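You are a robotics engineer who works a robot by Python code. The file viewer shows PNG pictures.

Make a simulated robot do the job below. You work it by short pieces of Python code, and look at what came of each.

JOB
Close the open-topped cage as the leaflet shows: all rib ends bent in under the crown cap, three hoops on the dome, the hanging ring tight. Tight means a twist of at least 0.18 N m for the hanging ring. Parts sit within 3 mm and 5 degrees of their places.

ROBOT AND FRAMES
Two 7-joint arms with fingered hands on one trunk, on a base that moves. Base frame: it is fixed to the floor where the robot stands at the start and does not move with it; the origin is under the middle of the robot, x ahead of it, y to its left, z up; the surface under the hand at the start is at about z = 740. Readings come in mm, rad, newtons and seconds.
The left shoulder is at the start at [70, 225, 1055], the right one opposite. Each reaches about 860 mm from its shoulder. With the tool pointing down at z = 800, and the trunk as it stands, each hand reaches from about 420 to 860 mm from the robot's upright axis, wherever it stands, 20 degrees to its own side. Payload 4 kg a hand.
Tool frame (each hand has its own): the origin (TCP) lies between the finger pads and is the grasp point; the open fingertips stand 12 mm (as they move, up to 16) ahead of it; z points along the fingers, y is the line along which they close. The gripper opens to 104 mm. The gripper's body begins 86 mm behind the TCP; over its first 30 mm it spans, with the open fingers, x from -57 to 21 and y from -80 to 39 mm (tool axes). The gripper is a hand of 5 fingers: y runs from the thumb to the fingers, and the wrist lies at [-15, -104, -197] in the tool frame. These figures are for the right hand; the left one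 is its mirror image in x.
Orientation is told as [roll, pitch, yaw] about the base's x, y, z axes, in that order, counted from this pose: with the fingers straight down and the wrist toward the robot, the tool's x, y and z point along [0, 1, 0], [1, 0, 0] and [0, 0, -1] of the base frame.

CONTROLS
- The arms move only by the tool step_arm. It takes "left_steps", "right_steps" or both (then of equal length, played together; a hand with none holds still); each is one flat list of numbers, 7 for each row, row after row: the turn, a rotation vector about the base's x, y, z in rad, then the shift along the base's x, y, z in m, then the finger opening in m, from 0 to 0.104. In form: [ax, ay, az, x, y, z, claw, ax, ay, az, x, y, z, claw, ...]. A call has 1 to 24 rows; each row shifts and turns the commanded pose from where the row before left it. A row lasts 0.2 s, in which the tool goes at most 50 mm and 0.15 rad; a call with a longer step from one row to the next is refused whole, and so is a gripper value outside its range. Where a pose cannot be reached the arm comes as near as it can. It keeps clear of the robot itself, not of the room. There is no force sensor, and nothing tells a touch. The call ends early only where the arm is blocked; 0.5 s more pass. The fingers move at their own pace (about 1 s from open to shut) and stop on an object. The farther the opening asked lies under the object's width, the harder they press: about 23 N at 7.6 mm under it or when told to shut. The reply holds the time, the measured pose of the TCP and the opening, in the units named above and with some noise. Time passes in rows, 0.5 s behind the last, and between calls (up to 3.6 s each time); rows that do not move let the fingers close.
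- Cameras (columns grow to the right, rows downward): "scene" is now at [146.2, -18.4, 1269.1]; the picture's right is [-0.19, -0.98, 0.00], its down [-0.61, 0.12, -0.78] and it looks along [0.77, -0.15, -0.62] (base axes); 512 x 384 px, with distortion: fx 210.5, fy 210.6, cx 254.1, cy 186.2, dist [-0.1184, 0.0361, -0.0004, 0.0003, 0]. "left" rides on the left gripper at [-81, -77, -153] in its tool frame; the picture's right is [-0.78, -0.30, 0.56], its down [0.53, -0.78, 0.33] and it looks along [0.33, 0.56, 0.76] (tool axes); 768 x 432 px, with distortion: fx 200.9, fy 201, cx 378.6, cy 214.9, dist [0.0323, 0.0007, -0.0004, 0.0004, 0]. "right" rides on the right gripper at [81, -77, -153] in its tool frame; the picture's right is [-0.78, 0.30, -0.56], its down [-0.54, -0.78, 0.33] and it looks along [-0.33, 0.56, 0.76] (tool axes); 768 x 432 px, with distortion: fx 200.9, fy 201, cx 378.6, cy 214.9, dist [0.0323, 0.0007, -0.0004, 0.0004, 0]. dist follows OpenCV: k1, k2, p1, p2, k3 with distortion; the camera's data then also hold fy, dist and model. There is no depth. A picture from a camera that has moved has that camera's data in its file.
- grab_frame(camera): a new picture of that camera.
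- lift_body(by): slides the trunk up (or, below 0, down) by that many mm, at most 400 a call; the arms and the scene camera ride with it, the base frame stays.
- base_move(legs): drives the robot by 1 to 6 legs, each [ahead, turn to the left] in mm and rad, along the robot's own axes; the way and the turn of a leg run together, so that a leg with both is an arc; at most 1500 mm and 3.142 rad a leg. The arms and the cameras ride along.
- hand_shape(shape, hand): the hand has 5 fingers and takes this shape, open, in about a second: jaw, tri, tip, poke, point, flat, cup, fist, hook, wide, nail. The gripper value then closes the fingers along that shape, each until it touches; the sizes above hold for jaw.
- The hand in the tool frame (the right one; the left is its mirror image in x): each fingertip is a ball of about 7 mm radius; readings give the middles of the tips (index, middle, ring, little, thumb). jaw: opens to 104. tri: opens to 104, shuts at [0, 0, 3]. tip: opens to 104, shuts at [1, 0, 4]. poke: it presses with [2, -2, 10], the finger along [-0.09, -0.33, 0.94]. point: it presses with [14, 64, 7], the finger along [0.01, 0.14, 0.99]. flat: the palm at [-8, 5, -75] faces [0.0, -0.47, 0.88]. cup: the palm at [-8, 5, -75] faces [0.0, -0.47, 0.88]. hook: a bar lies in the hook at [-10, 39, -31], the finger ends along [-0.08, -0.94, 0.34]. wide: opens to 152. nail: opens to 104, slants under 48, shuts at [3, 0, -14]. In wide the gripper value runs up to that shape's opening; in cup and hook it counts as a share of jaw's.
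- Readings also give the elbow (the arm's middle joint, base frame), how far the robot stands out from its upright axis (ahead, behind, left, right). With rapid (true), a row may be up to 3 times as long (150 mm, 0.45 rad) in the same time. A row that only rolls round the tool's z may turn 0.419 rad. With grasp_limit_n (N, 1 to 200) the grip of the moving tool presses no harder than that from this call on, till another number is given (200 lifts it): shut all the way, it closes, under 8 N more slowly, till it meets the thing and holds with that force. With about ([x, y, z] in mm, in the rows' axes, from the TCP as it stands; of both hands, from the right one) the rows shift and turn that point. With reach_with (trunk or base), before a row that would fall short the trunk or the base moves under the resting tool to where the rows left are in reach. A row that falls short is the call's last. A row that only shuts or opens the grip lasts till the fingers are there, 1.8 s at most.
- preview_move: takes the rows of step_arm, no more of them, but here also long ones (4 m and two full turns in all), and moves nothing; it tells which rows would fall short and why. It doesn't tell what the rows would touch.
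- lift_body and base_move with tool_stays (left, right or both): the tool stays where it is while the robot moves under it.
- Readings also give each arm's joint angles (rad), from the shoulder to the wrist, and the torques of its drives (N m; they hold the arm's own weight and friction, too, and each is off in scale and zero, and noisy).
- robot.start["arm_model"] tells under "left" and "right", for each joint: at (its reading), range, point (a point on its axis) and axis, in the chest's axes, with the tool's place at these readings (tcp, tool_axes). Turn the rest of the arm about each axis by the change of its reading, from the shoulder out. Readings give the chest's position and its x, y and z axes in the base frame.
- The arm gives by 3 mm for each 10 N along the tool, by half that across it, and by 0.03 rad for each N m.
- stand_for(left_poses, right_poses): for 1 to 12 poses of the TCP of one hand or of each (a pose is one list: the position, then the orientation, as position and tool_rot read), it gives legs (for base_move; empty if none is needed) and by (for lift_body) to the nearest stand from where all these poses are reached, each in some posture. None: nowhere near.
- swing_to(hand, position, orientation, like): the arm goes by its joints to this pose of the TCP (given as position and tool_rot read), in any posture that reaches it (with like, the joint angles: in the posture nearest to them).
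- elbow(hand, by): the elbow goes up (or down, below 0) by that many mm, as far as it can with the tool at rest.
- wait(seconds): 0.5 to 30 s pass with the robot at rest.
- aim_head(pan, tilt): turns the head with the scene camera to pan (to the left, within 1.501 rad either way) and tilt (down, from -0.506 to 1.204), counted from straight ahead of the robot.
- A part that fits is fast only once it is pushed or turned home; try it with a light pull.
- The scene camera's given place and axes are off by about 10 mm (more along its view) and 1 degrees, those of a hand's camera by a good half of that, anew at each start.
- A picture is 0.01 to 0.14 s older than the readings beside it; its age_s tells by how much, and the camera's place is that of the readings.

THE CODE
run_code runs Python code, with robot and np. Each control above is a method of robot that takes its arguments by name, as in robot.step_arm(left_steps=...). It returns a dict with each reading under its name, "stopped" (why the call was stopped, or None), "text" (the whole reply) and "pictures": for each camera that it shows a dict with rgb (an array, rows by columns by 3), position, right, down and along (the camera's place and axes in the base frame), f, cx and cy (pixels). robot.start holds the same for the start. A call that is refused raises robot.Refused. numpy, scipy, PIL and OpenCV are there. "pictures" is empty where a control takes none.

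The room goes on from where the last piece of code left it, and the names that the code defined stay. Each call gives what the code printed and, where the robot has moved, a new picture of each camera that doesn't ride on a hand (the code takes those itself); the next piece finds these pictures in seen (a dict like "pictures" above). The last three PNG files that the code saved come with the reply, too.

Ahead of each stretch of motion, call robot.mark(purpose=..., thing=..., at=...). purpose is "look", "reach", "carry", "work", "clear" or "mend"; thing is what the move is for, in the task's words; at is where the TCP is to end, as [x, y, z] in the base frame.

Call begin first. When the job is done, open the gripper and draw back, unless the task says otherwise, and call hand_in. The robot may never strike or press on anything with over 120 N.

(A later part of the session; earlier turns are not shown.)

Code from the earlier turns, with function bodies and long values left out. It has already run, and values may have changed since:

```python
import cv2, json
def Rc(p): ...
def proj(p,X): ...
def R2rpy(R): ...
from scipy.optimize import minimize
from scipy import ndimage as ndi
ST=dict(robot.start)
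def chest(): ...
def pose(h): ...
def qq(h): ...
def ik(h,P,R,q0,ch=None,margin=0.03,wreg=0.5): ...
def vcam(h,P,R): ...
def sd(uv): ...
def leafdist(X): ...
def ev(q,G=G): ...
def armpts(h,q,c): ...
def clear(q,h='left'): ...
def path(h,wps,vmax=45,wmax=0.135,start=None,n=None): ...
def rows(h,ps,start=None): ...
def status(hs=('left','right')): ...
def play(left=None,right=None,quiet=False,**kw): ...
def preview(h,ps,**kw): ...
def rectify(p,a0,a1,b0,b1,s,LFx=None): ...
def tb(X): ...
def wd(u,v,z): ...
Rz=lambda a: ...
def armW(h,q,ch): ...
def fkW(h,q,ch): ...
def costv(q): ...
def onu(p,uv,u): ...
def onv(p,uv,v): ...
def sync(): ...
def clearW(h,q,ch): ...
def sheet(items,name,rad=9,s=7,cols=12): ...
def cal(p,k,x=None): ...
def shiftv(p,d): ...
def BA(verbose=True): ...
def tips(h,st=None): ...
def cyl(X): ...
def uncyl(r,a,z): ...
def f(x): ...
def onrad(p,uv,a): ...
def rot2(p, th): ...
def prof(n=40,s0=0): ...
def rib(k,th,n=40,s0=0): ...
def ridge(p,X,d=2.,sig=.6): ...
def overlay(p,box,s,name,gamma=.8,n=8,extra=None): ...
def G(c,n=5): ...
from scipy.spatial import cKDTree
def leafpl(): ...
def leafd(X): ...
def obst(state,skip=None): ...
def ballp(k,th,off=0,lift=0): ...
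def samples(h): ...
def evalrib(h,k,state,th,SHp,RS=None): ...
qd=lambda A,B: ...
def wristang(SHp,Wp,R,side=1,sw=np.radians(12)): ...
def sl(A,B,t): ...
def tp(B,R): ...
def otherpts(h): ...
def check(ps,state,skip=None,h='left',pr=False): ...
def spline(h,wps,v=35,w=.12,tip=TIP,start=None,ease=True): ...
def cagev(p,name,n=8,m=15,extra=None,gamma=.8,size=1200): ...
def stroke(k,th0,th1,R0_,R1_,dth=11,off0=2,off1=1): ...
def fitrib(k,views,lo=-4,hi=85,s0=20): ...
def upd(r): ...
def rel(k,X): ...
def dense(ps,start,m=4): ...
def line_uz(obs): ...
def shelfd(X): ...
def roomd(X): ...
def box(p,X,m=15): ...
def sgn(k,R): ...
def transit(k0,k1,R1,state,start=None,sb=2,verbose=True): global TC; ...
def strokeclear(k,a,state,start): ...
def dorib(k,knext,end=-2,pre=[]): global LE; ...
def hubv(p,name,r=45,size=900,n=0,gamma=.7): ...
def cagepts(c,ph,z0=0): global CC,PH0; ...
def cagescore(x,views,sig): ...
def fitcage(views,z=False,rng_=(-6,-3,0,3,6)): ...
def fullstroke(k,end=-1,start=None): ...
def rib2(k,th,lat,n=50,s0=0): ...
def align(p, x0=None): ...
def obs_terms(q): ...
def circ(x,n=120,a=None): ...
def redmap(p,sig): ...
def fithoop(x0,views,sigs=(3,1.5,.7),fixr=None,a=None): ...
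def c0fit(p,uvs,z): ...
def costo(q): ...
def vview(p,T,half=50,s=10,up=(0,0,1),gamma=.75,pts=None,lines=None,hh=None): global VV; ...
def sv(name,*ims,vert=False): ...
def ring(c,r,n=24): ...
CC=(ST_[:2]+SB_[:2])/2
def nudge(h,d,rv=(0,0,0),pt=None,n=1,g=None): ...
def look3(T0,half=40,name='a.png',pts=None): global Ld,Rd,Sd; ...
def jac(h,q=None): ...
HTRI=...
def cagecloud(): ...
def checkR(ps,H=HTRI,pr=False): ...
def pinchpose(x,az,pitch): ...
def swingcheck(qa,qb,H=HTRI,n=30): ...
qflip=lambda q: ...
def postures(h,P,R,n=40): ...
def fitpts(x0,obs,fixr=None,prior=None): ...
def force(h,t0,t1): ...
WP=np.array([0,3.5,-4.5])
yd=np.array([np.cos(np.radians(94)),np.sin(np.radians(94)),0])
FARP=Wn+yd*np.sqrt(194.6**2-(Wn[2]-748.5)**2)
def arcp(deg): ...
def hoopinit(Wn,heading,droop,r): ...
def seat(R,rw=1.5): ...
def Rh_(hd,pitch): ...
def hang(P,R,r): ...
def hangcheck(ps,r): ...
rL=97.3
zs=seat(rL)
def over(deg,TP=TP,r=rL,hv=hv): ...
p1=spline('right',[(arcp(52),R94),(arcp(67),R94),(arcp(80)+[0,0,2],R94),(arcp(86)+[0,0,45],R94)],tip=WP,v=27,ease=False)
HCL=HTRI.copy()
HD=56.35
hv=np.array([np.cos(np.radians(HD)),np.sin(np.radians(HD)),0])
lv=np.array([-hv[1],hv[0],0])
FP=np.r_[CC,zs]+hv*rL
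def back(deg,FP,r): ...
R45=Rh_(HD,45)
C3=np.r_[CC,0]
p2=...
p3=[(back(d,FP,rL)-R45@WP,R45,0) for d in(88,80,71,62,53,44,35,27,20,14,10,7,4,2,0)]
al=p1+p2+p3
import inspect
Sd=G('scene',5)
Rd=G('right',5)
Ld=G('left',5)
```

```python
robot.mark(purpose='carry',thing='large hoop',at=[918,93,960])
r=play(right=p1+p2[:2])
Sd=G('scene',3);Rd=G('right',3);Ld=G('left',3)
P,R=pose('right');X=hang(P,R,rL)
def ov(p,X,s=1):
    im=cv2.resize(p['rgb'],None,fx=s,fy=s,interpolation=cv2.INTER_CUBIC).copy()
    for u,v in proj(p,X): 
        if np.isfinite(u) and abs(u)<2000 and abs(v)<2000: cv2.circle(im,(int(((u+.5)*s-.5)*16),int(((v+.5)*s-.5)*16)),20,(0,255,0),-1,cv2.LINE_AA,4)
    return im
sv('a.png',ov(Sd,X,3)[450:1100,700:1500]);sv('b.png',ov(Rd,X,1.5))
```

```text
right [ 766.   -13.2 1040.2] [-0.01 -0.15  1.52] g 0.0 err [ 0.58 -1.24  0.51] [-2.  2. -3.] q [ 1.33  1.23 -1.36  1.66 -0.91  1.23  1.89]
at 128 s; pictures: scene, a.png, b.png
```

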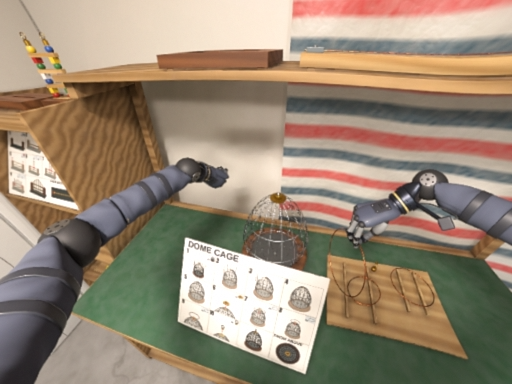

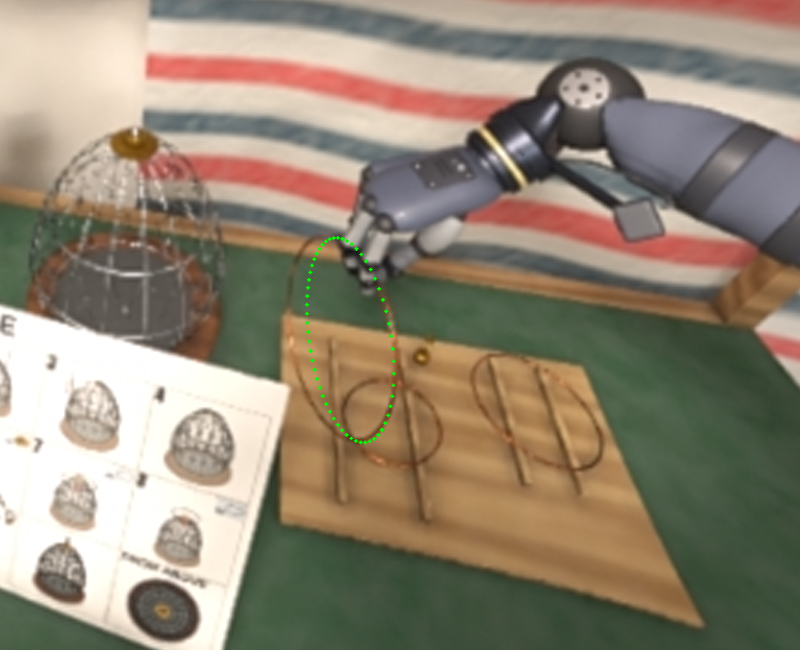

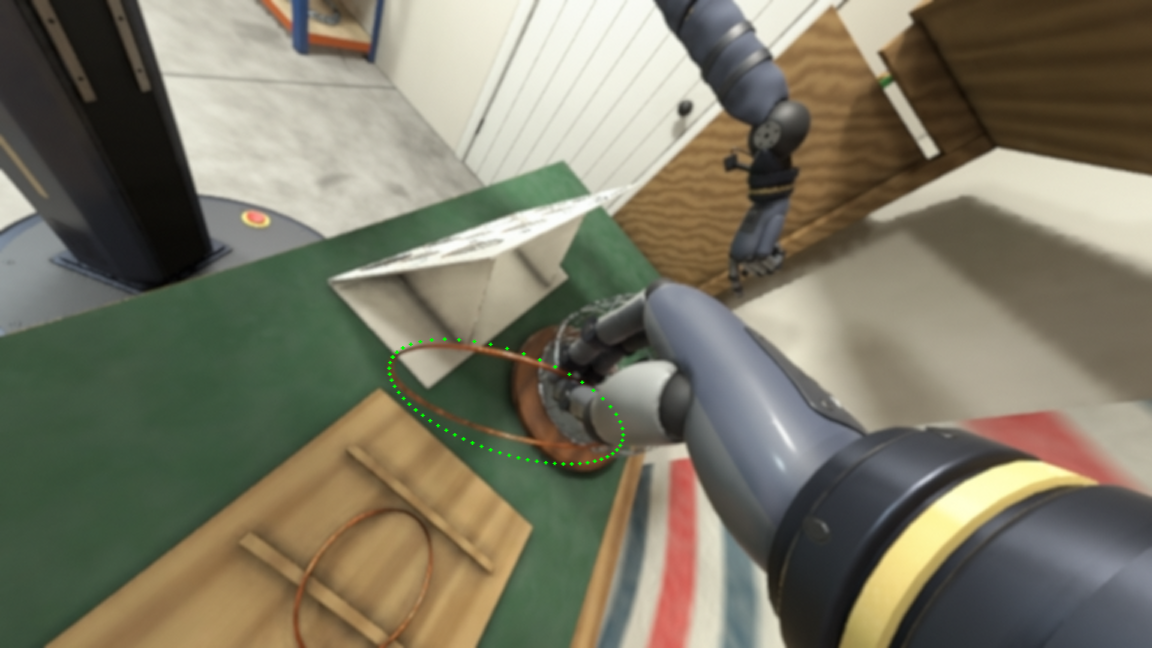

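```python
def circ2(x,r,n=120,a=None):
    # x=[cx,cy,cz,az,el] normal direction in deg
    az,el=np.radians(x[3:5]);nn=np.array([np.cos(az)*np.cos(el),np.sin(az)*np.cos(el),np.sin(el)]);e1=np.array([-np.sin(az),np.cos(az),0]);e2=np.cross(nn,e1)
    a=np.linspace(0,2*np.pi,n,endpoint=False) if a is None else a
    return np.array(x[:3])+r*(np.outer(np.cos(a),e1)+np.outer(np.sin(a),e2))
def fit2(x0,r,views,sigs=(4,2,1,.7)):
    x=np.array(x0,float)
    for sig in sigs:
        M=[redmap(p,sig) for p in views]
        def f(x):
            X=circ2(x,r);s=0
            for p,m in zip(views,M):
                uv=proj(p,X);s+=ndi.map_coordinates(m,[uv[:,1],uv[:,0]],order=1,mode='constant').mean()
            return -s
        for it in range(2):
            s=minimize(f,x,method='Nelder-Mead',options=dict(initial_simplex=np.vstack([x,x+np.eye(5)*sig*1.5]),xatol=.02,fatol=1e-6,maxiter=3000));x=s.x
    return x,s.fun
Sd=G('scene',6);Rd=G('right',6);Ld=G('left',6)
P,R=pose('right');Wn=P+R@WP
for az in(87,100,75):
    x,fv=fit2([*(Wn-[0,0,rL]),az,0],rL,[Sd,Rd]);print(x,fv)
    if az==87 or fv<best[1]:best=(x,fv)
x=best[0];X=circ2(x,rL,60);Xf=circ2(x,rL,720);i=np.linalg.norm(Xf-Wn,axis=1).argmin();print(Wn,R.T@(Xf[i]-P),Xf[i])
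sv('a.png',ov(Sd,X,3)[450:1100,700:1500]);sv('b.png',ov(Rd,X,1.5));sv('c.png',ov(Ld,X,1.5))
```

```text
[767.64  -2.16 945.66  91.99   4.43] -0.26841604709625244
[767.65  -2.15 945.62  92.     4.41] -0.2684129774570465
[767.63  -2.14 945.65  91.99   4.44] -0.2684154808521271
[ 766.1   -10.42 1045.18] [-0.03  3.81 -1.91] [ 766.2    -9.73 1042.66]
at 128 s; pictures: a.png, b.png, c.png
```

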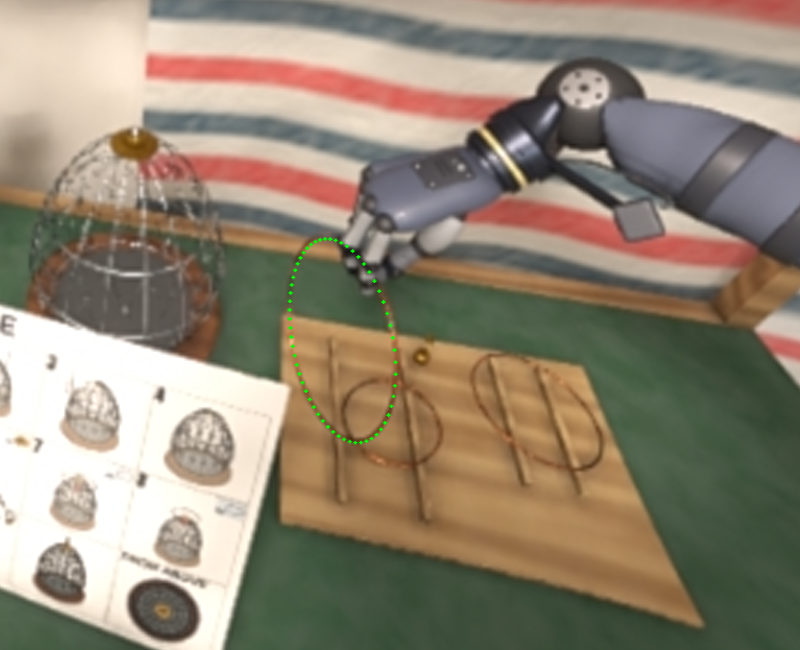

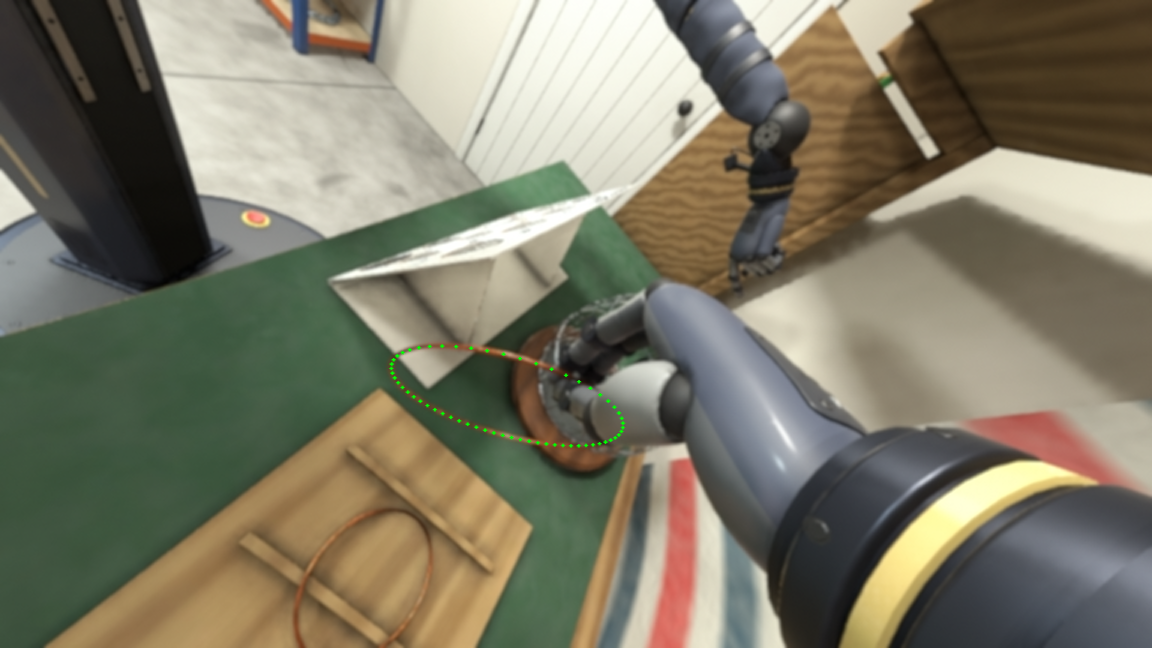

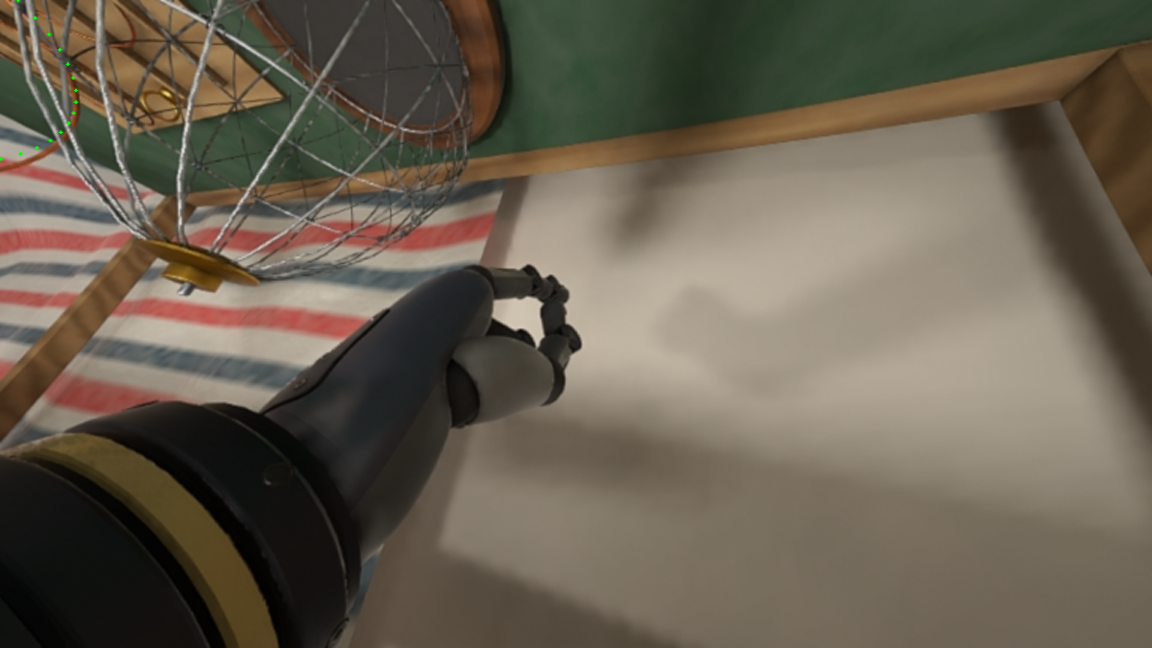

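```python
p2b=[]
for i,(P,R,g) in enumerate(p2):
    b=np.exp(-((i-12.5)/4.0)**2)
    p2b.append((P+b*(lv*14+np.array([0,0,16])),R,g))
print(hangcheck(p2b[2:],rL));checkR(p2b[2:],HCL)
a=np.array(rows('right',p2b[2:])).reshape(-1,7);print(np.linalg.norm(a[:,3:6],axis=1).round(3))
```

```text
[[109. 110. 110. 104.  97.  88.  79.  71.  63.  54.  43.  29.  29.  36.  38.  34.  27.  22.  19.]
 [ 78.  67.  59.  54.  59.  71.  83.  94. 102. 110. 118. 124. 131. 137. 143. 150. 152. 153. 154.]]
cage 83.2 (row 18) room 33 (row 11 part 26) arm 57 other 75 ikerr 0.0 q6 1.21 n=19 end q [ 1.34  0.43 -1.2   1.08 -0.89  0.49  2.14]
[0.03 0.03 0.03 0.03 0.03 0.03 0.03 0.03 0.03 0.03 0.03 0.03 0.03 0.04 0.03 0.03 0.03 0.03 0.01]
at 128 s; pictures: none, as the robot has not moved
```

```python
r=play(right=p2b[2:12])
def hoopnow(r_,az0,views=None,el0=0,show=True):
    global Sd,Rd,Ld
    Sd=G('scene',4);Rd=G('right',4);Ld=G('left',4)
    P,R=pose('right');Wn=P+R@WP;best=None
    for daz,el in((0,el0),(10,el0+10),(-10,el0+10),(0,el0+25),(0,el0-10)):
        az=np.radians(az0+daz);e=np.radians(el)
        c=Wn+r_*np.array([np.cos(az)*np.sin(e),np.sin(az)*np.sin(e),-np.cos(e)])
        x,fv=fit2([*c,az0+daz,el],r_,[dict(S=Sd,R=Rd,L=Ld)[k] for k in(views or 'SRL')])
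        if best is None or fv<best[1]:best=(x,fv)
    x=best[0];X=circ2(x,r_,60);Xf=circ2(x,r_,720);i=np.linalg.norm(Xf-Wn,axis=1).argmin();print('hoop',x,best[1],'wire in tool',R.T@(Xf[i]-P),'lowest',Xf[Xf[:,2].argmin()],'cage gap',cagecloud().query(Xf)[0].min())
    if show: sv('a.png',ov(Sd,X,3)[200:900,500:1300]);sv('b.png',ov(Rd,X,1.5));sv('c.png',ov(Ld,X,1.5))
    return x
x=hoopnow(rL,60)
```

```text
right [ 869.4  157.4 1253.3] [ 0.   -0.76  1.05] g 0.0 err [ 0.49 -0.37  0.76] [ 2. -1.  2.] q [ 1.54  1.03 -1.31  1.78 -0.88  0.5   2.49]
hoop [ 867.26  153.92 1161.2    63.39   -1.41] -0.325592964887619 wire in tool [ 0.25  2.31 -4.93] lowest [ 866.18  151.77 1063.93] cage gap 55.5274521435426
at 131 s; pictures: scene, a.png, b.png, c.png
```

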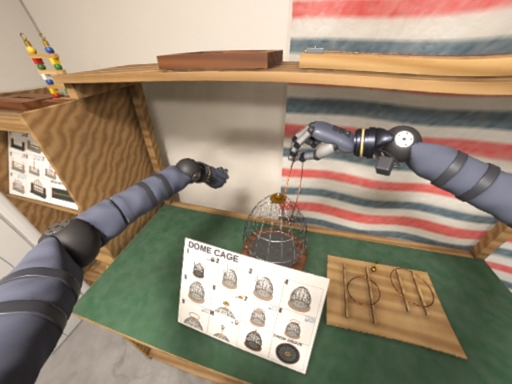

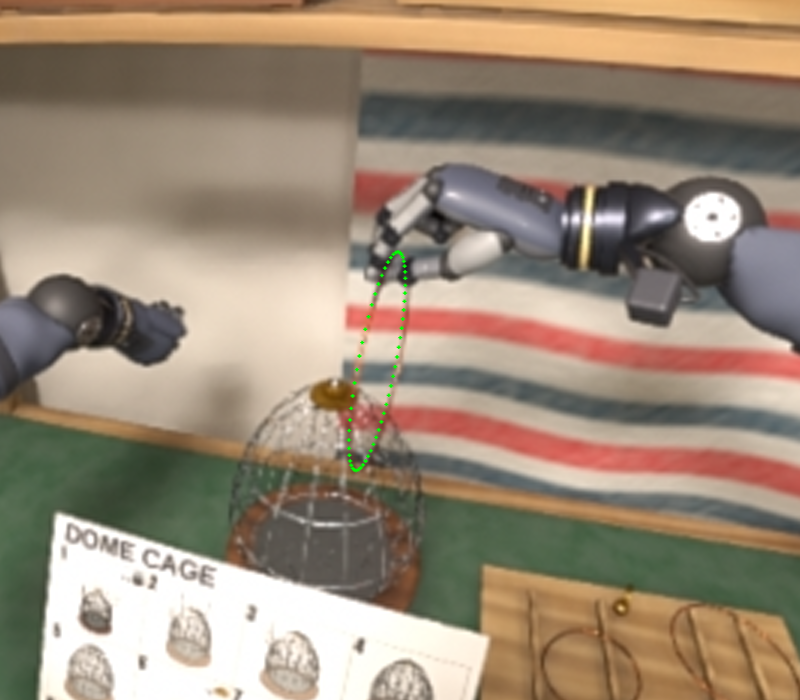

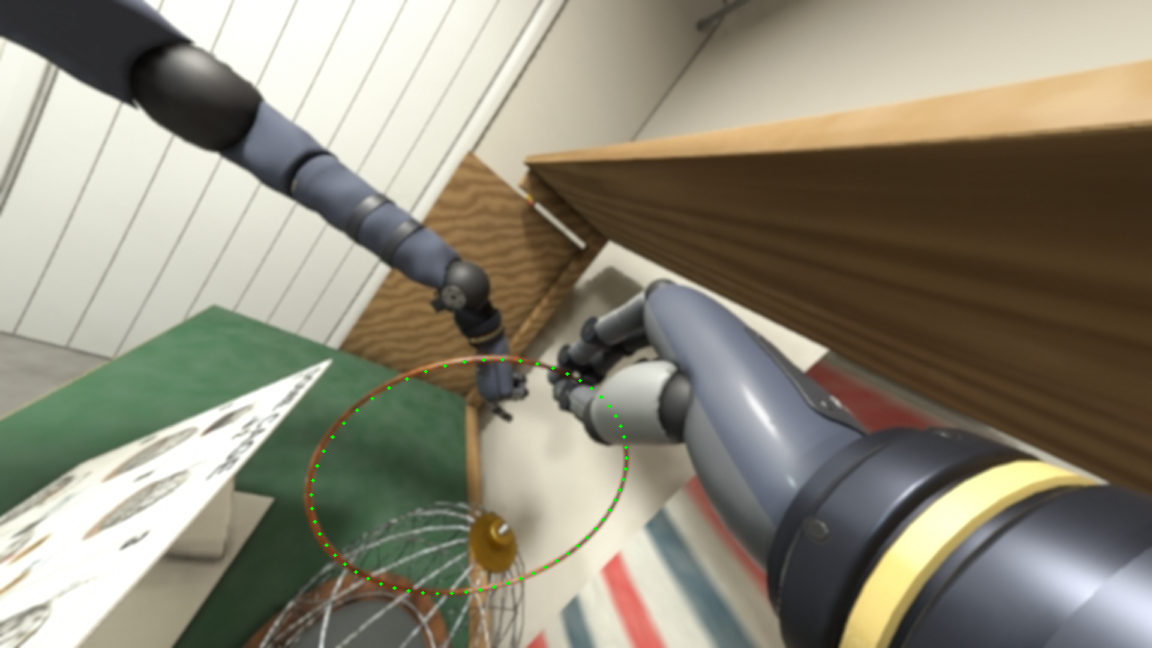

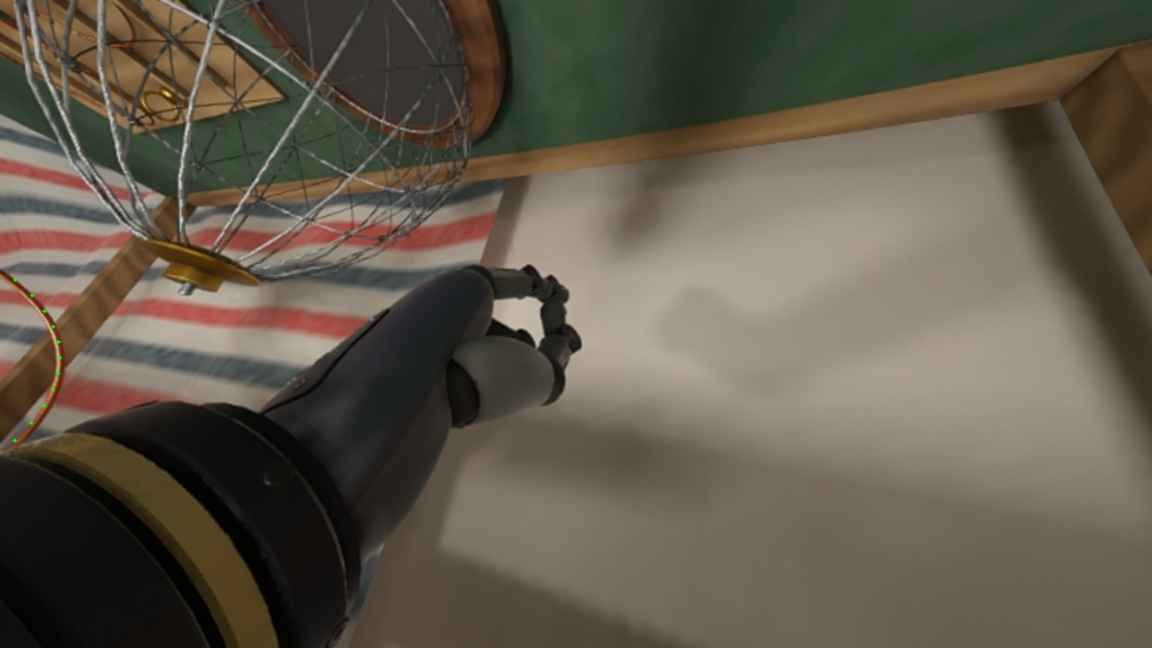

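```python
r=play(right=p2b[12:]+p3[:6])
x=hoopnow(rL,56,el0=45)
```

```text
right [ 946.2  137.6 1090.1] [-0.   -0.79  0.98] g 0.0 err [-1.78 -0.8   0.16] [-1. -1. -4.] q [ 1.04  0.83 -1.05  1.46 -0.77  0.51  1.96]
hoop [ 984.09  192.27 1032.05   58.99   46.1 ] -0.3039343059062958 wire in tool [-0.26  4.02 -9.2 ] lowest [1020.22  252.36  964.58] cage gap 0.5464607321743022
at 134 s; pictures: scene, a.png, b.png, c.png
```

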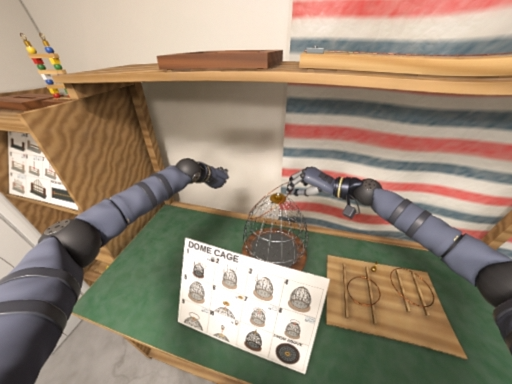

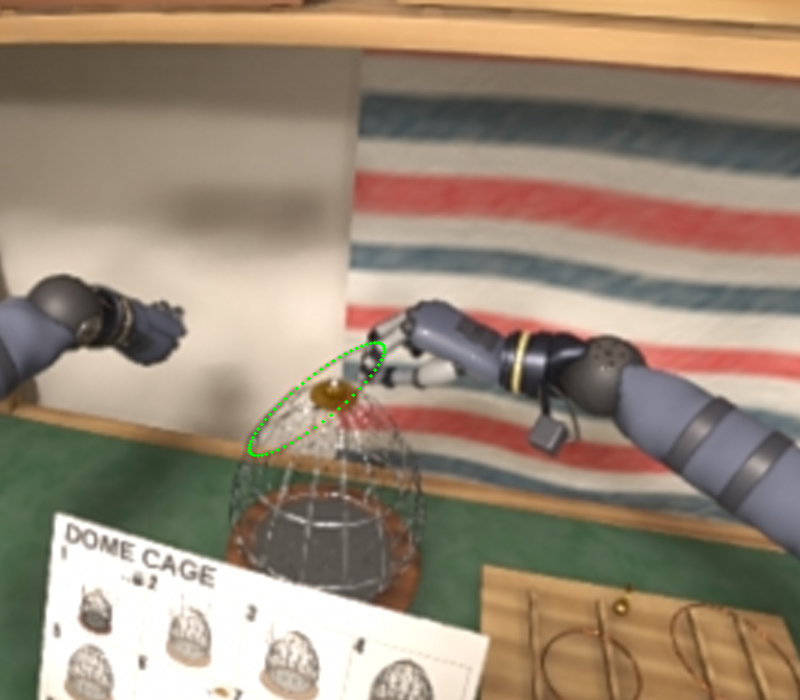

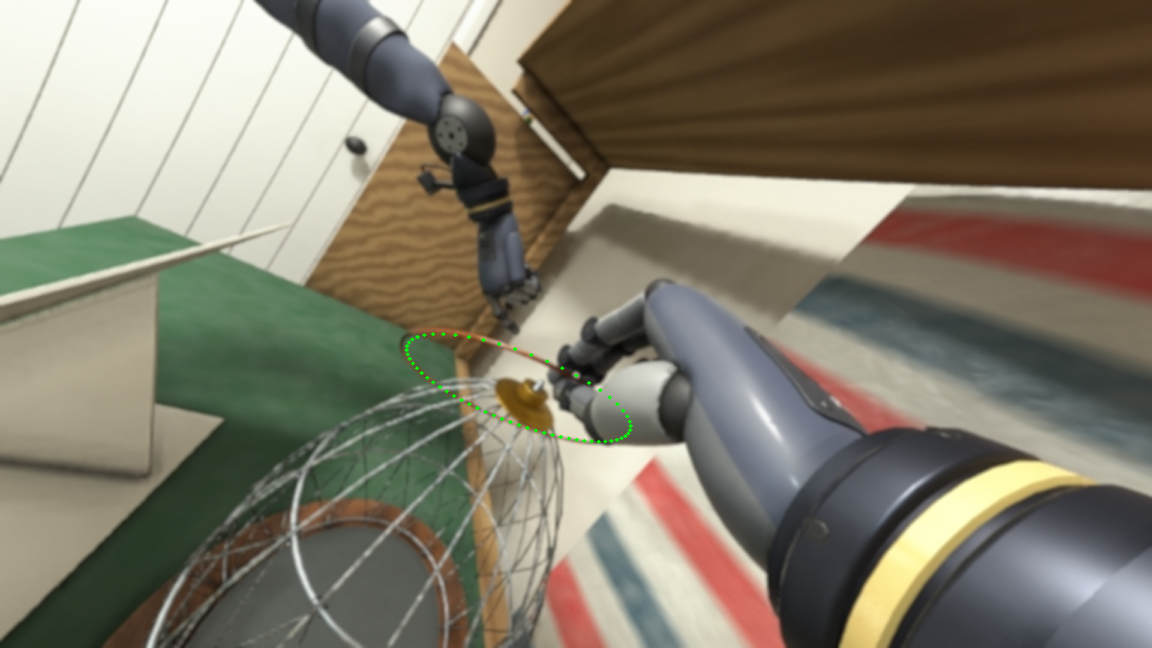

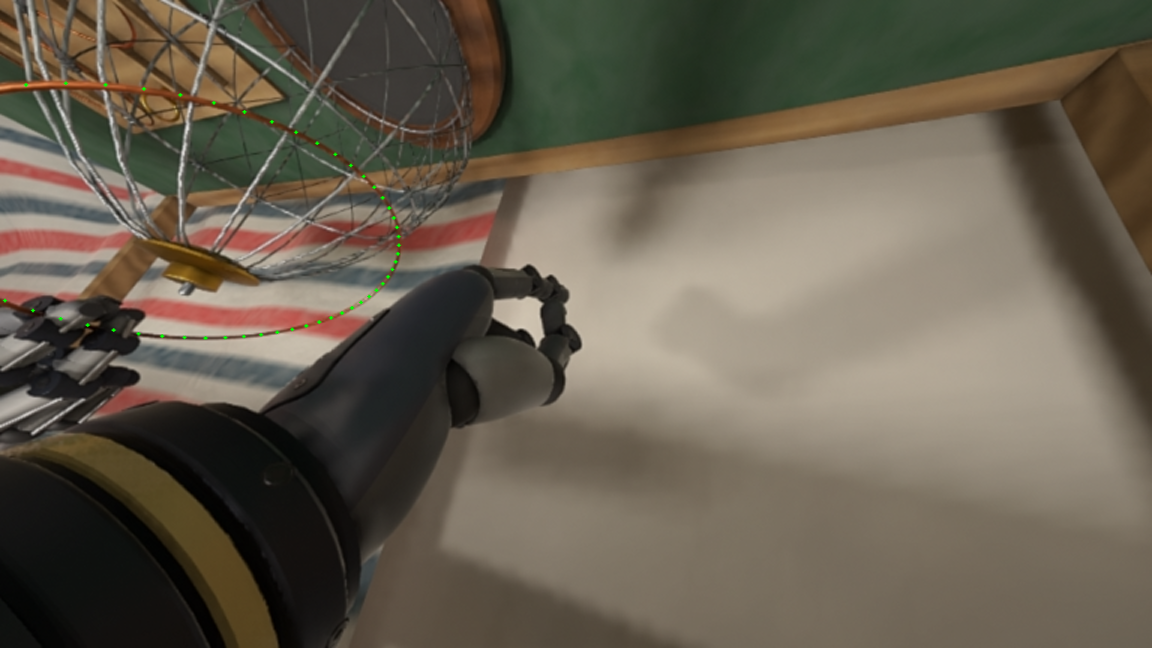

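```python
sh=hv*2.0+np.array([0,0,-1.5])
p3b=[(P+sh,R,g) for P,R,g in p3[6:11]]
checkR(p3b,HCL,pr=False)
t0=ST['time'] if 'time' in ST else None
r=play(right=p3b)
Sd=G('scene',4);Rd=G('right',4);Ld=G('left',4)
x,fv=fit2([971,173,977,58,80],rL,[Sd,Rd,Ld],sigs=(3,1.5,.7));print(x,fv)
X=circ2(x,rL,60);Xf=circ2(x,rL,720);P,R=pose('right');i=np.linalg.norm(Xf-(P+R@WP),axis=1).argmin();print(R.T@(Xf[i]-P),Xf[Xf[:,2].argmin()],Xf[Xf[:,2].argmax()])
sv('a.png',ov(Sd,X,4)[650:1150,850:1600]);sv('b.png',ov(Rd,X,3)[500:1200,600:1500]);sv('c.png',ov(Ld,X,2.5)[:700,:1000])
```

```text
cage 0.8 (row 4) room 83 (row 4 part 27) arm 160 other 204 ikerr 0.0 q6 0.62 n=5 end q [ 0.74  0.83 -0.88  1.38 -0.64  0.62  1.62]
right [922.   95.7 987.5] [ 0.   -0.78  0.98] g 0.0 err [ 1.53 -1.36  0.45] [-1.  1. -0.] q [ 0.74  0.83 -0.89  1.38 -0.63  0.62  1.61]
[969.86 173.7  976.26  60.89  80.18] -0.3165247142314911
[ 0.02  0.67 -6.86] [1016.49  257.47  959.67] [923.22  89.93 992.85]
at 136 s; pictures: scene, a.png, b.png, c.png
```

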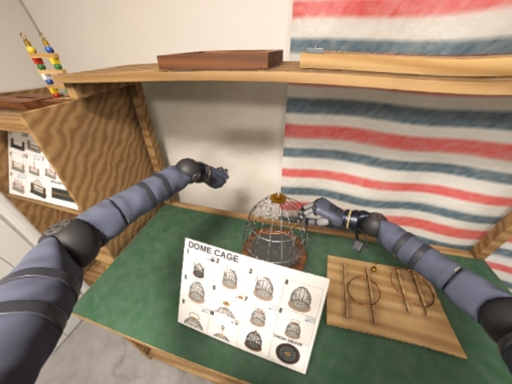

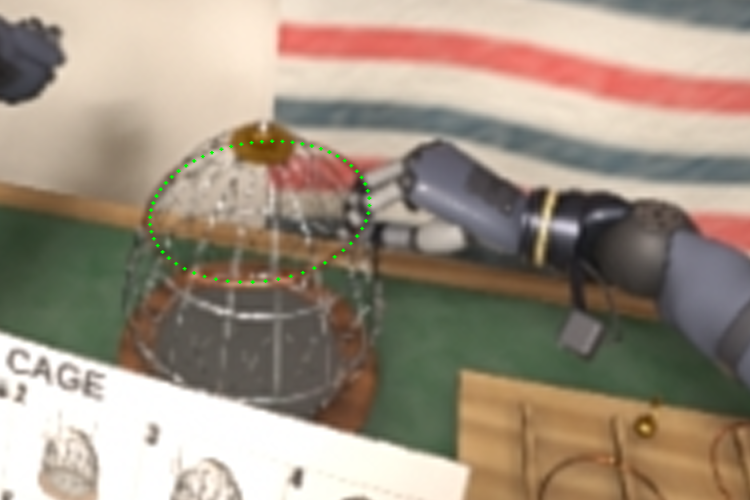

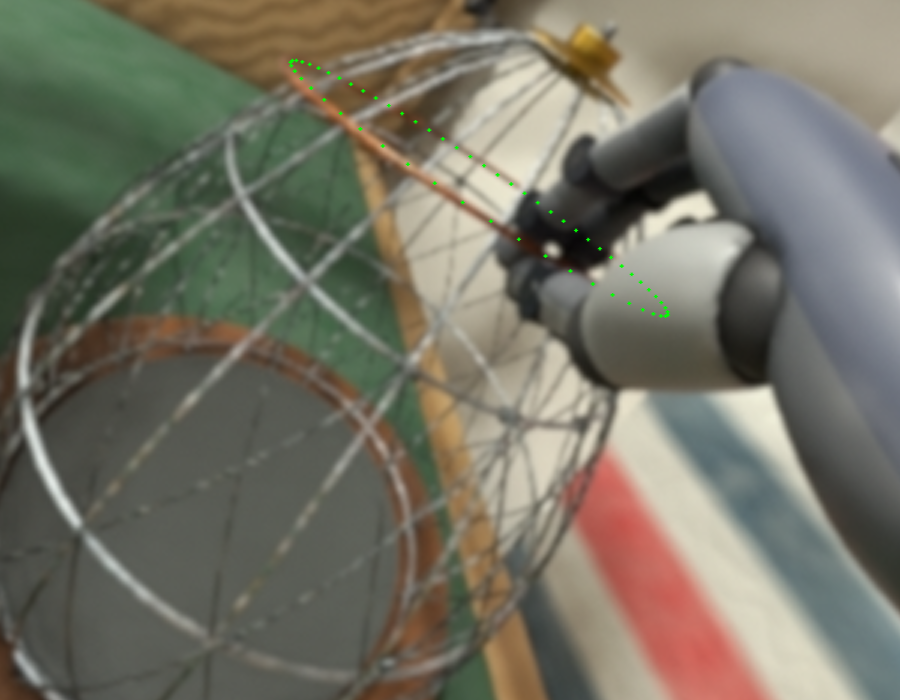

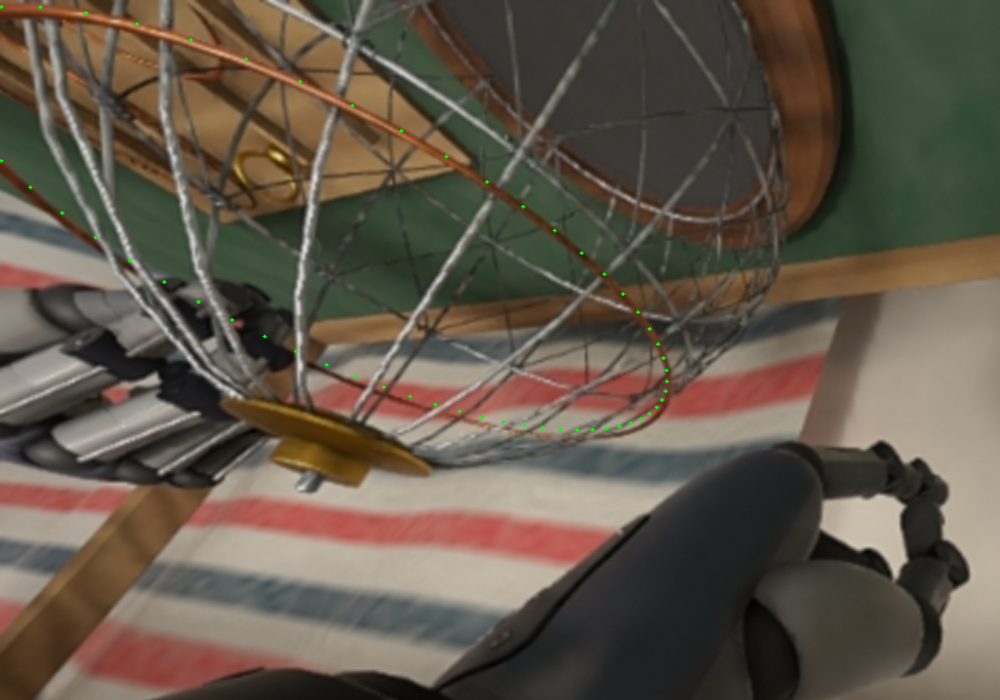

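```python
P,R=pose('right');print(Ld['position'],Sd['position'],Rd['position'])
T_=np.array(tips('right'));print(T_,(T_-P)@R)
print([np.round(cyl(t),1) for t in T_])
Ld=G('left',10);Sd=G('scene',8);Rd=G('right',8)
rb=[rib(k) for k in range(16)] if False else None
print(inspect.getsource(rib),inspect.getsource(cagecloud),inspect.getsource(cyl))
sv('a.png',vview(Ld,P,70,7,pts=T_,gamma=.55));sv('b.png',vview(Sd,P,70,6,pts=T_,gamma=.8));sv('c.png',vview(Rd,P,60,7,pts=T_,gamma=.6))
```

```text
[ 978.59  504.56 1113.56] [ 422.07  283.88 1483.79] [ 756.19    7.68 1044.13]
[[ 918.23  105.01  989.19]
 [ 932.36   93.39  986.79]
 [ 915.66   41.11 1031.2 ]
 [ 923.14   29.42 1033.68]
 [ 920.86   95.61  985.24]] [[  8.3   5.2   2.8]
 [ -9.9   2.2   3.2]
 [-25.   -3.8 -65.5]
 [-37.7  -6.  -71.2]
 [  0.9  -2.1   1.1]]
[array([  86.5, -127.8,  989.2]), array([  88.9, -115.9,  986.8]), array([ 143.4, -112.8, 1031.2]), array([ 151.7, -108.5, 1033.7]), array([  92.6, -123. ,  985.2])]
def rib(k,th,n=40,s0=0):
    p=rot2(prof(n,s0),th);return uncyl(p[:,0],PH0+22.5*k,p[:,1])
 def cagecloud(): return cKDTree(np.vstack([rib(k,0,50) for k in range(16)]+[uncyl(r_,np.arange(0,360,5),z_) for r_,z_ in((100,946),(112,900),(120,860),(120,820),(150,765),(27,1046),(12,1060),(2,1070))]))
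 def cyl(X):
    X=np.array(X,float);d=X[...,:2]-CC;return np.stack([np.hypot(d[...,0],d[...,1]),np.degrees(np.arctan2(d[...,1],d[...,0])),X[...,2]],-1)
at 136 s; pictures: a.png, b.png, c.png
```

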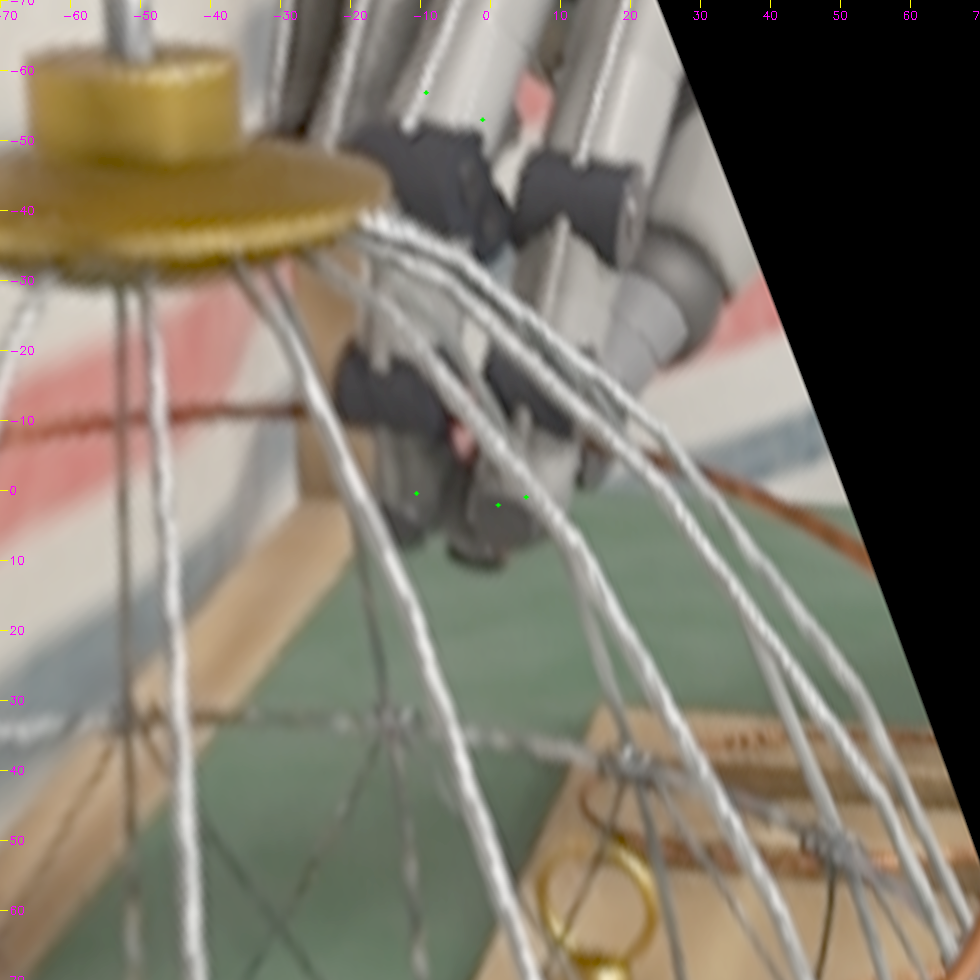

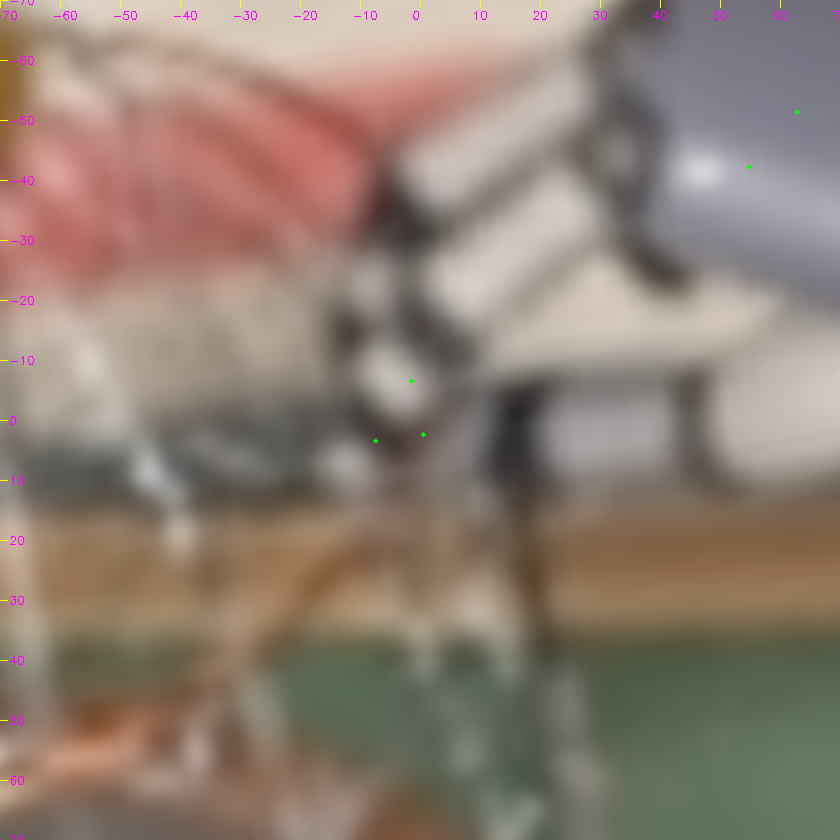

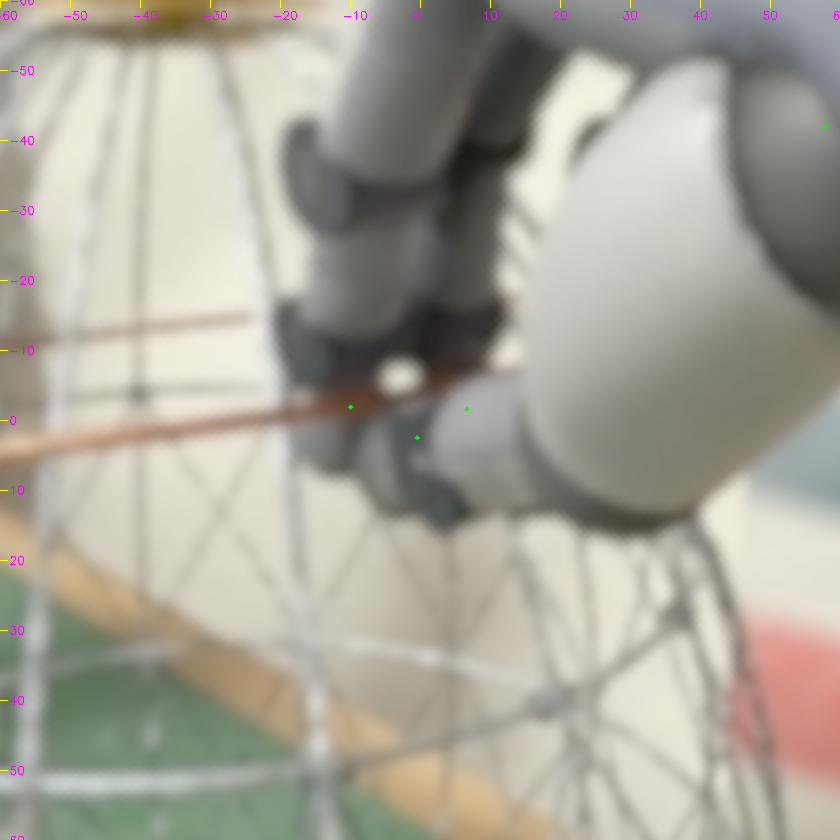

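```python
print(HCL.round(1))
TT=cKDTree(np.vstack([rib(k,0,300) for k in range(16)]+[uncyl(100,np.arange(0,360,.5),946)]))
P,R=pose('right');WPn=np.array([0,1.5,-6.5])
for pitch in(45,55,65):
    Rr=Rh_(HD,pitch)
    for zw in(993,982,976,972,968):
        row=[]
        for lat in(-2,0,1.5,3):
            Wn=C3-hv*97.0+lv*lat+[0,0,zw];Pp=Wn-Rr@WPn;X=Pp+HCL[:,:3]@Rr.T;d=TT.query(X)[0]-HCL[:,3]-1.3
            row.append('%5.1f(%2d)'%(d.min(),d.argmin()))
        print(pitch,zw,*row)
print((P+R@WPn-C3)@np.array([hv,lv,[0,0,1]]).T)
print(prof(30).round(1).T)
p=Rd;X=P+HCL[:,:3]@R.T
im=vview(Rd,P,60,7,pts=X,gamma=.6);im2=vview(Ld,P,60,7,pts=X,gamma=.55);sv('a.png',im,im2)
```

```text
[[   8.3    5.     3.     7.5]
 [  -9.7    2.5    3.     7.5]
 [   0.    -2.5    1.5    8.5]
 [   8.3   14.   -12.     9. ]
 [  -9.7   12.   -12.     9. ]
 [   8.5   26.   -28.    10. ]
 [  -9.5   26.   -28.    10. ]
 [   9.    33.   -52.    11. ]
 [  -9.    33.   -52.    11. ]
 [  11.    30.   -75.    13. ]
 [  -8.    30.   -75.    13. ]
 [ -26.    28.   -77.    13. ]
 [ -44.    24.   -82.    13. ]
 [ -26.    16.   -36.    12. ]
 [ -42.    12.   -46.    12. ]
 [ -25.    -7.   -45.    10. ]
 [ -39.    -9.   -52.    10. ]
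 [   0.   -11.   -14.    10. ]
 [   0.   -24.   -28.    12. ]
 [   2.   -46.   -50.    15. ]
 [   5.   -42.   -70.    20. ]
 [   8.   -30.   -87.    24. ]
 [ -15.     5.   -95.    35. ]
 [ -15.   -25.  -115.    38. ]
 [ -15.   -50.  -135.    42. ]
 [ -15.   -75.  -160.    42. ]
 [ -15.  -104.  -197.    52. ]
 [  81.   -77.  -160.    32. ]
 [  45.   -77.  -158.    15. ]]
45 993   0.6( 1)   1.8( 1)   1.0( 0)   0.1( 0)
45 982  -2.4( 1)  -0.6( 1)  -1.2( 0)  -2.6( 0)
45 976  -2.8( 1)  -0.8( 1)  -1.1( 0)  -2.6( 0)
45 972  -2.4( 1)  -0.5( 1)  -0.6( 0)  -2.1( 0)
45 968  -1.8( 1)   0.1( 1)   0.2( 3)  -1.1( 0)
55 993   0.4( 1)   1.5( 1)   1.2( 0)   0.3( 0)
55 982  -2.6( 1)  -0.8( 1)  -1.3( 0)  -2.6( 0)
55 976  -3.0( 1)  -1.0( 1)  -1.3( 0)  -2.8( 0)
55 972  -2.5( 1)  -0.6( 1)  -0.8( 0)  -2.3( 0)
55 968  -1.7( 1)   0.1( 1)   0.0( 0)  -1.3( 0)
65 993   0.5( 1)   1.6( 1)   1.6( 0)   0.8( 0)
65 982  -2.7( 1)  -0.9( 1)  -1.2( 0)  -2.5( 0)
65 976  -3.1( 1)  -1.1( 1)  -1.4( 0)  -2.9( 0)
65 972  -2.7( 1)  -0.7( 1)  -1.0( 0)  -2.5( 0)
65 968  -1.8( 1)   0.0( 1)  -0.3( 0)  -1.7( 0)
[-95.44  -2.03 993.16]
[[ 100.    98.3   96.6   94.9   93.2   91.2   89.    86.9   84.7   82.5   79.9   77.3   74.6   72.    68.9   65.8   62.6   59.4   55.9   52.4   48.8
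    45.1   41.3   37.4   33.4   29.1   24.8   20.1   15.3   10.5]
 [ 946.3  950.8  955.3  959.8  964.3  968.7  973.   977.3  981.6  985.8  989.8  993.9  997.9 1002.  1005.6 1009.3 1012.9 1016.5 1019.8 1023.  1026.3
  1029.4 1032.2 1035.  1037.8 1039.8 1041.9 1042.8 1043.1 1043.5]]
at 136 s; pictures: a.png
```

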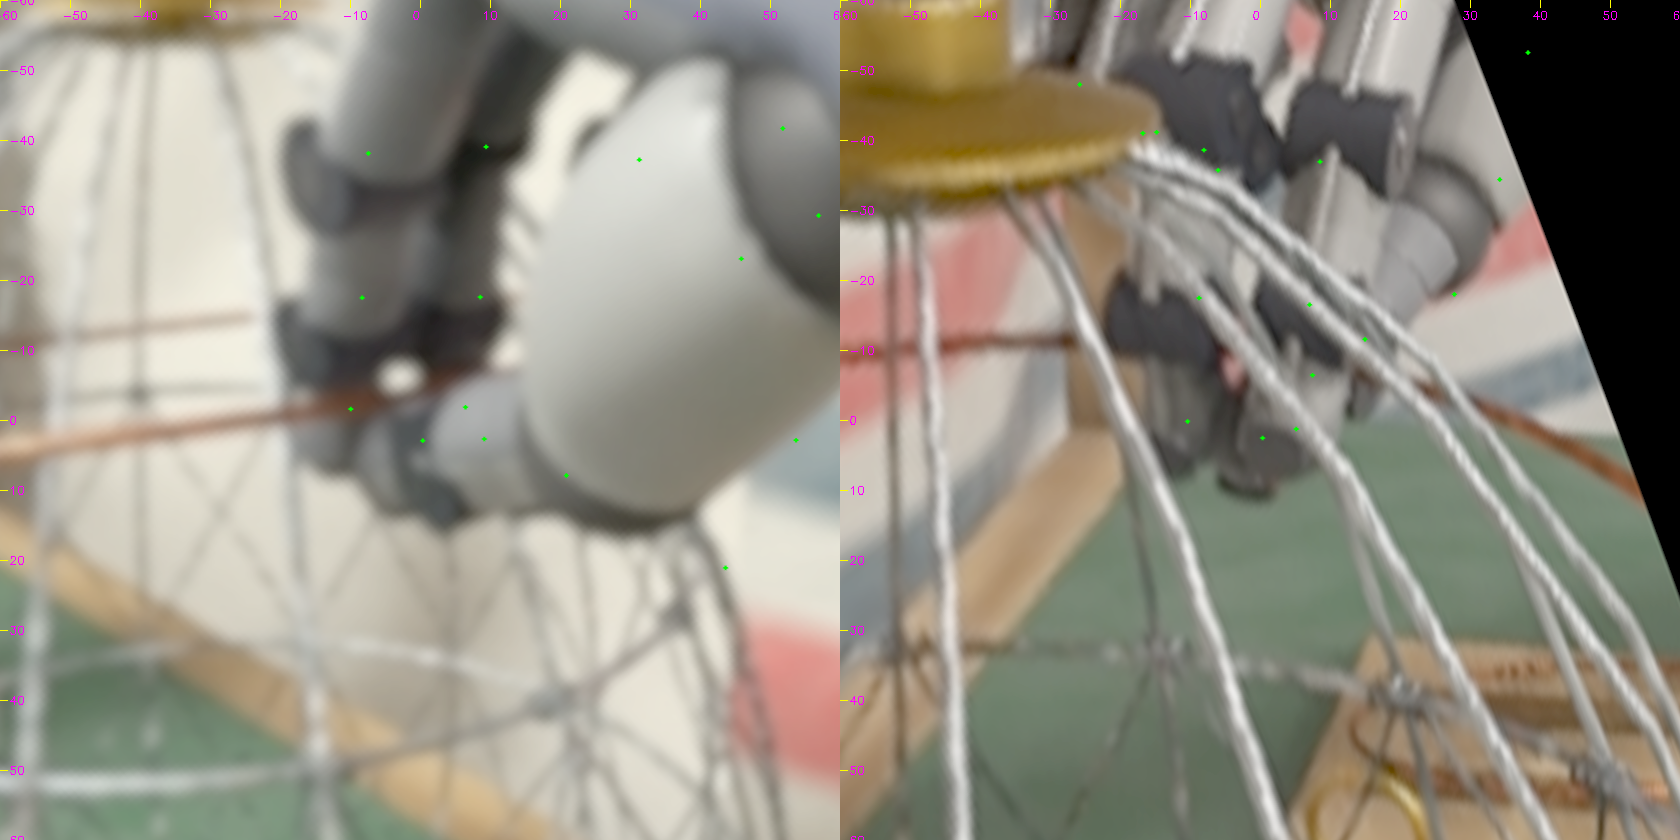

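```python
print([k for k in ST if 'torq' in k or 'time' in k])
tq=lambda h='right':np.array(ST[[k for k in ST if k.startswith(h) and 'torq' in k][0]])
t_a=tq().copy();print(t_a)
r=play(right=nudge('right',lv*2.2-hv*0.8+np.array([0,0,-10]),n=2))
print(tq()-t_a)
P,R=pose('right');print((P+R@WPn-C3)@np.array([hv,lv,[0,0,1]]).T)
Ld=G('left',6);Rd=G('right',6)
sv('a.png',vview(Rd,P,60,7,gamma=.6),vview(Ld,P,60,7,gamma=.55))
```

```text
['time', 'left_joint torques', 'right_joint torques']
[13.14  5.47  6.39  4.69  0.65  0.12  0.03]
right [918.5  95.8 977. ] [-0.   -0.78  0.98] g 0.0 err [ 0.31 -1.81 -0.05] [-2. -1. -7.] q [ 0.72  0.83 -0.87  1.37 -0.62  0.62  1.59]
[-1.61 -0.99 -0.98  0.65  0.07  0.52 -0.01]
[-97.3    0.97 982.66]
at 137 s; pictures: scene, a.png
```

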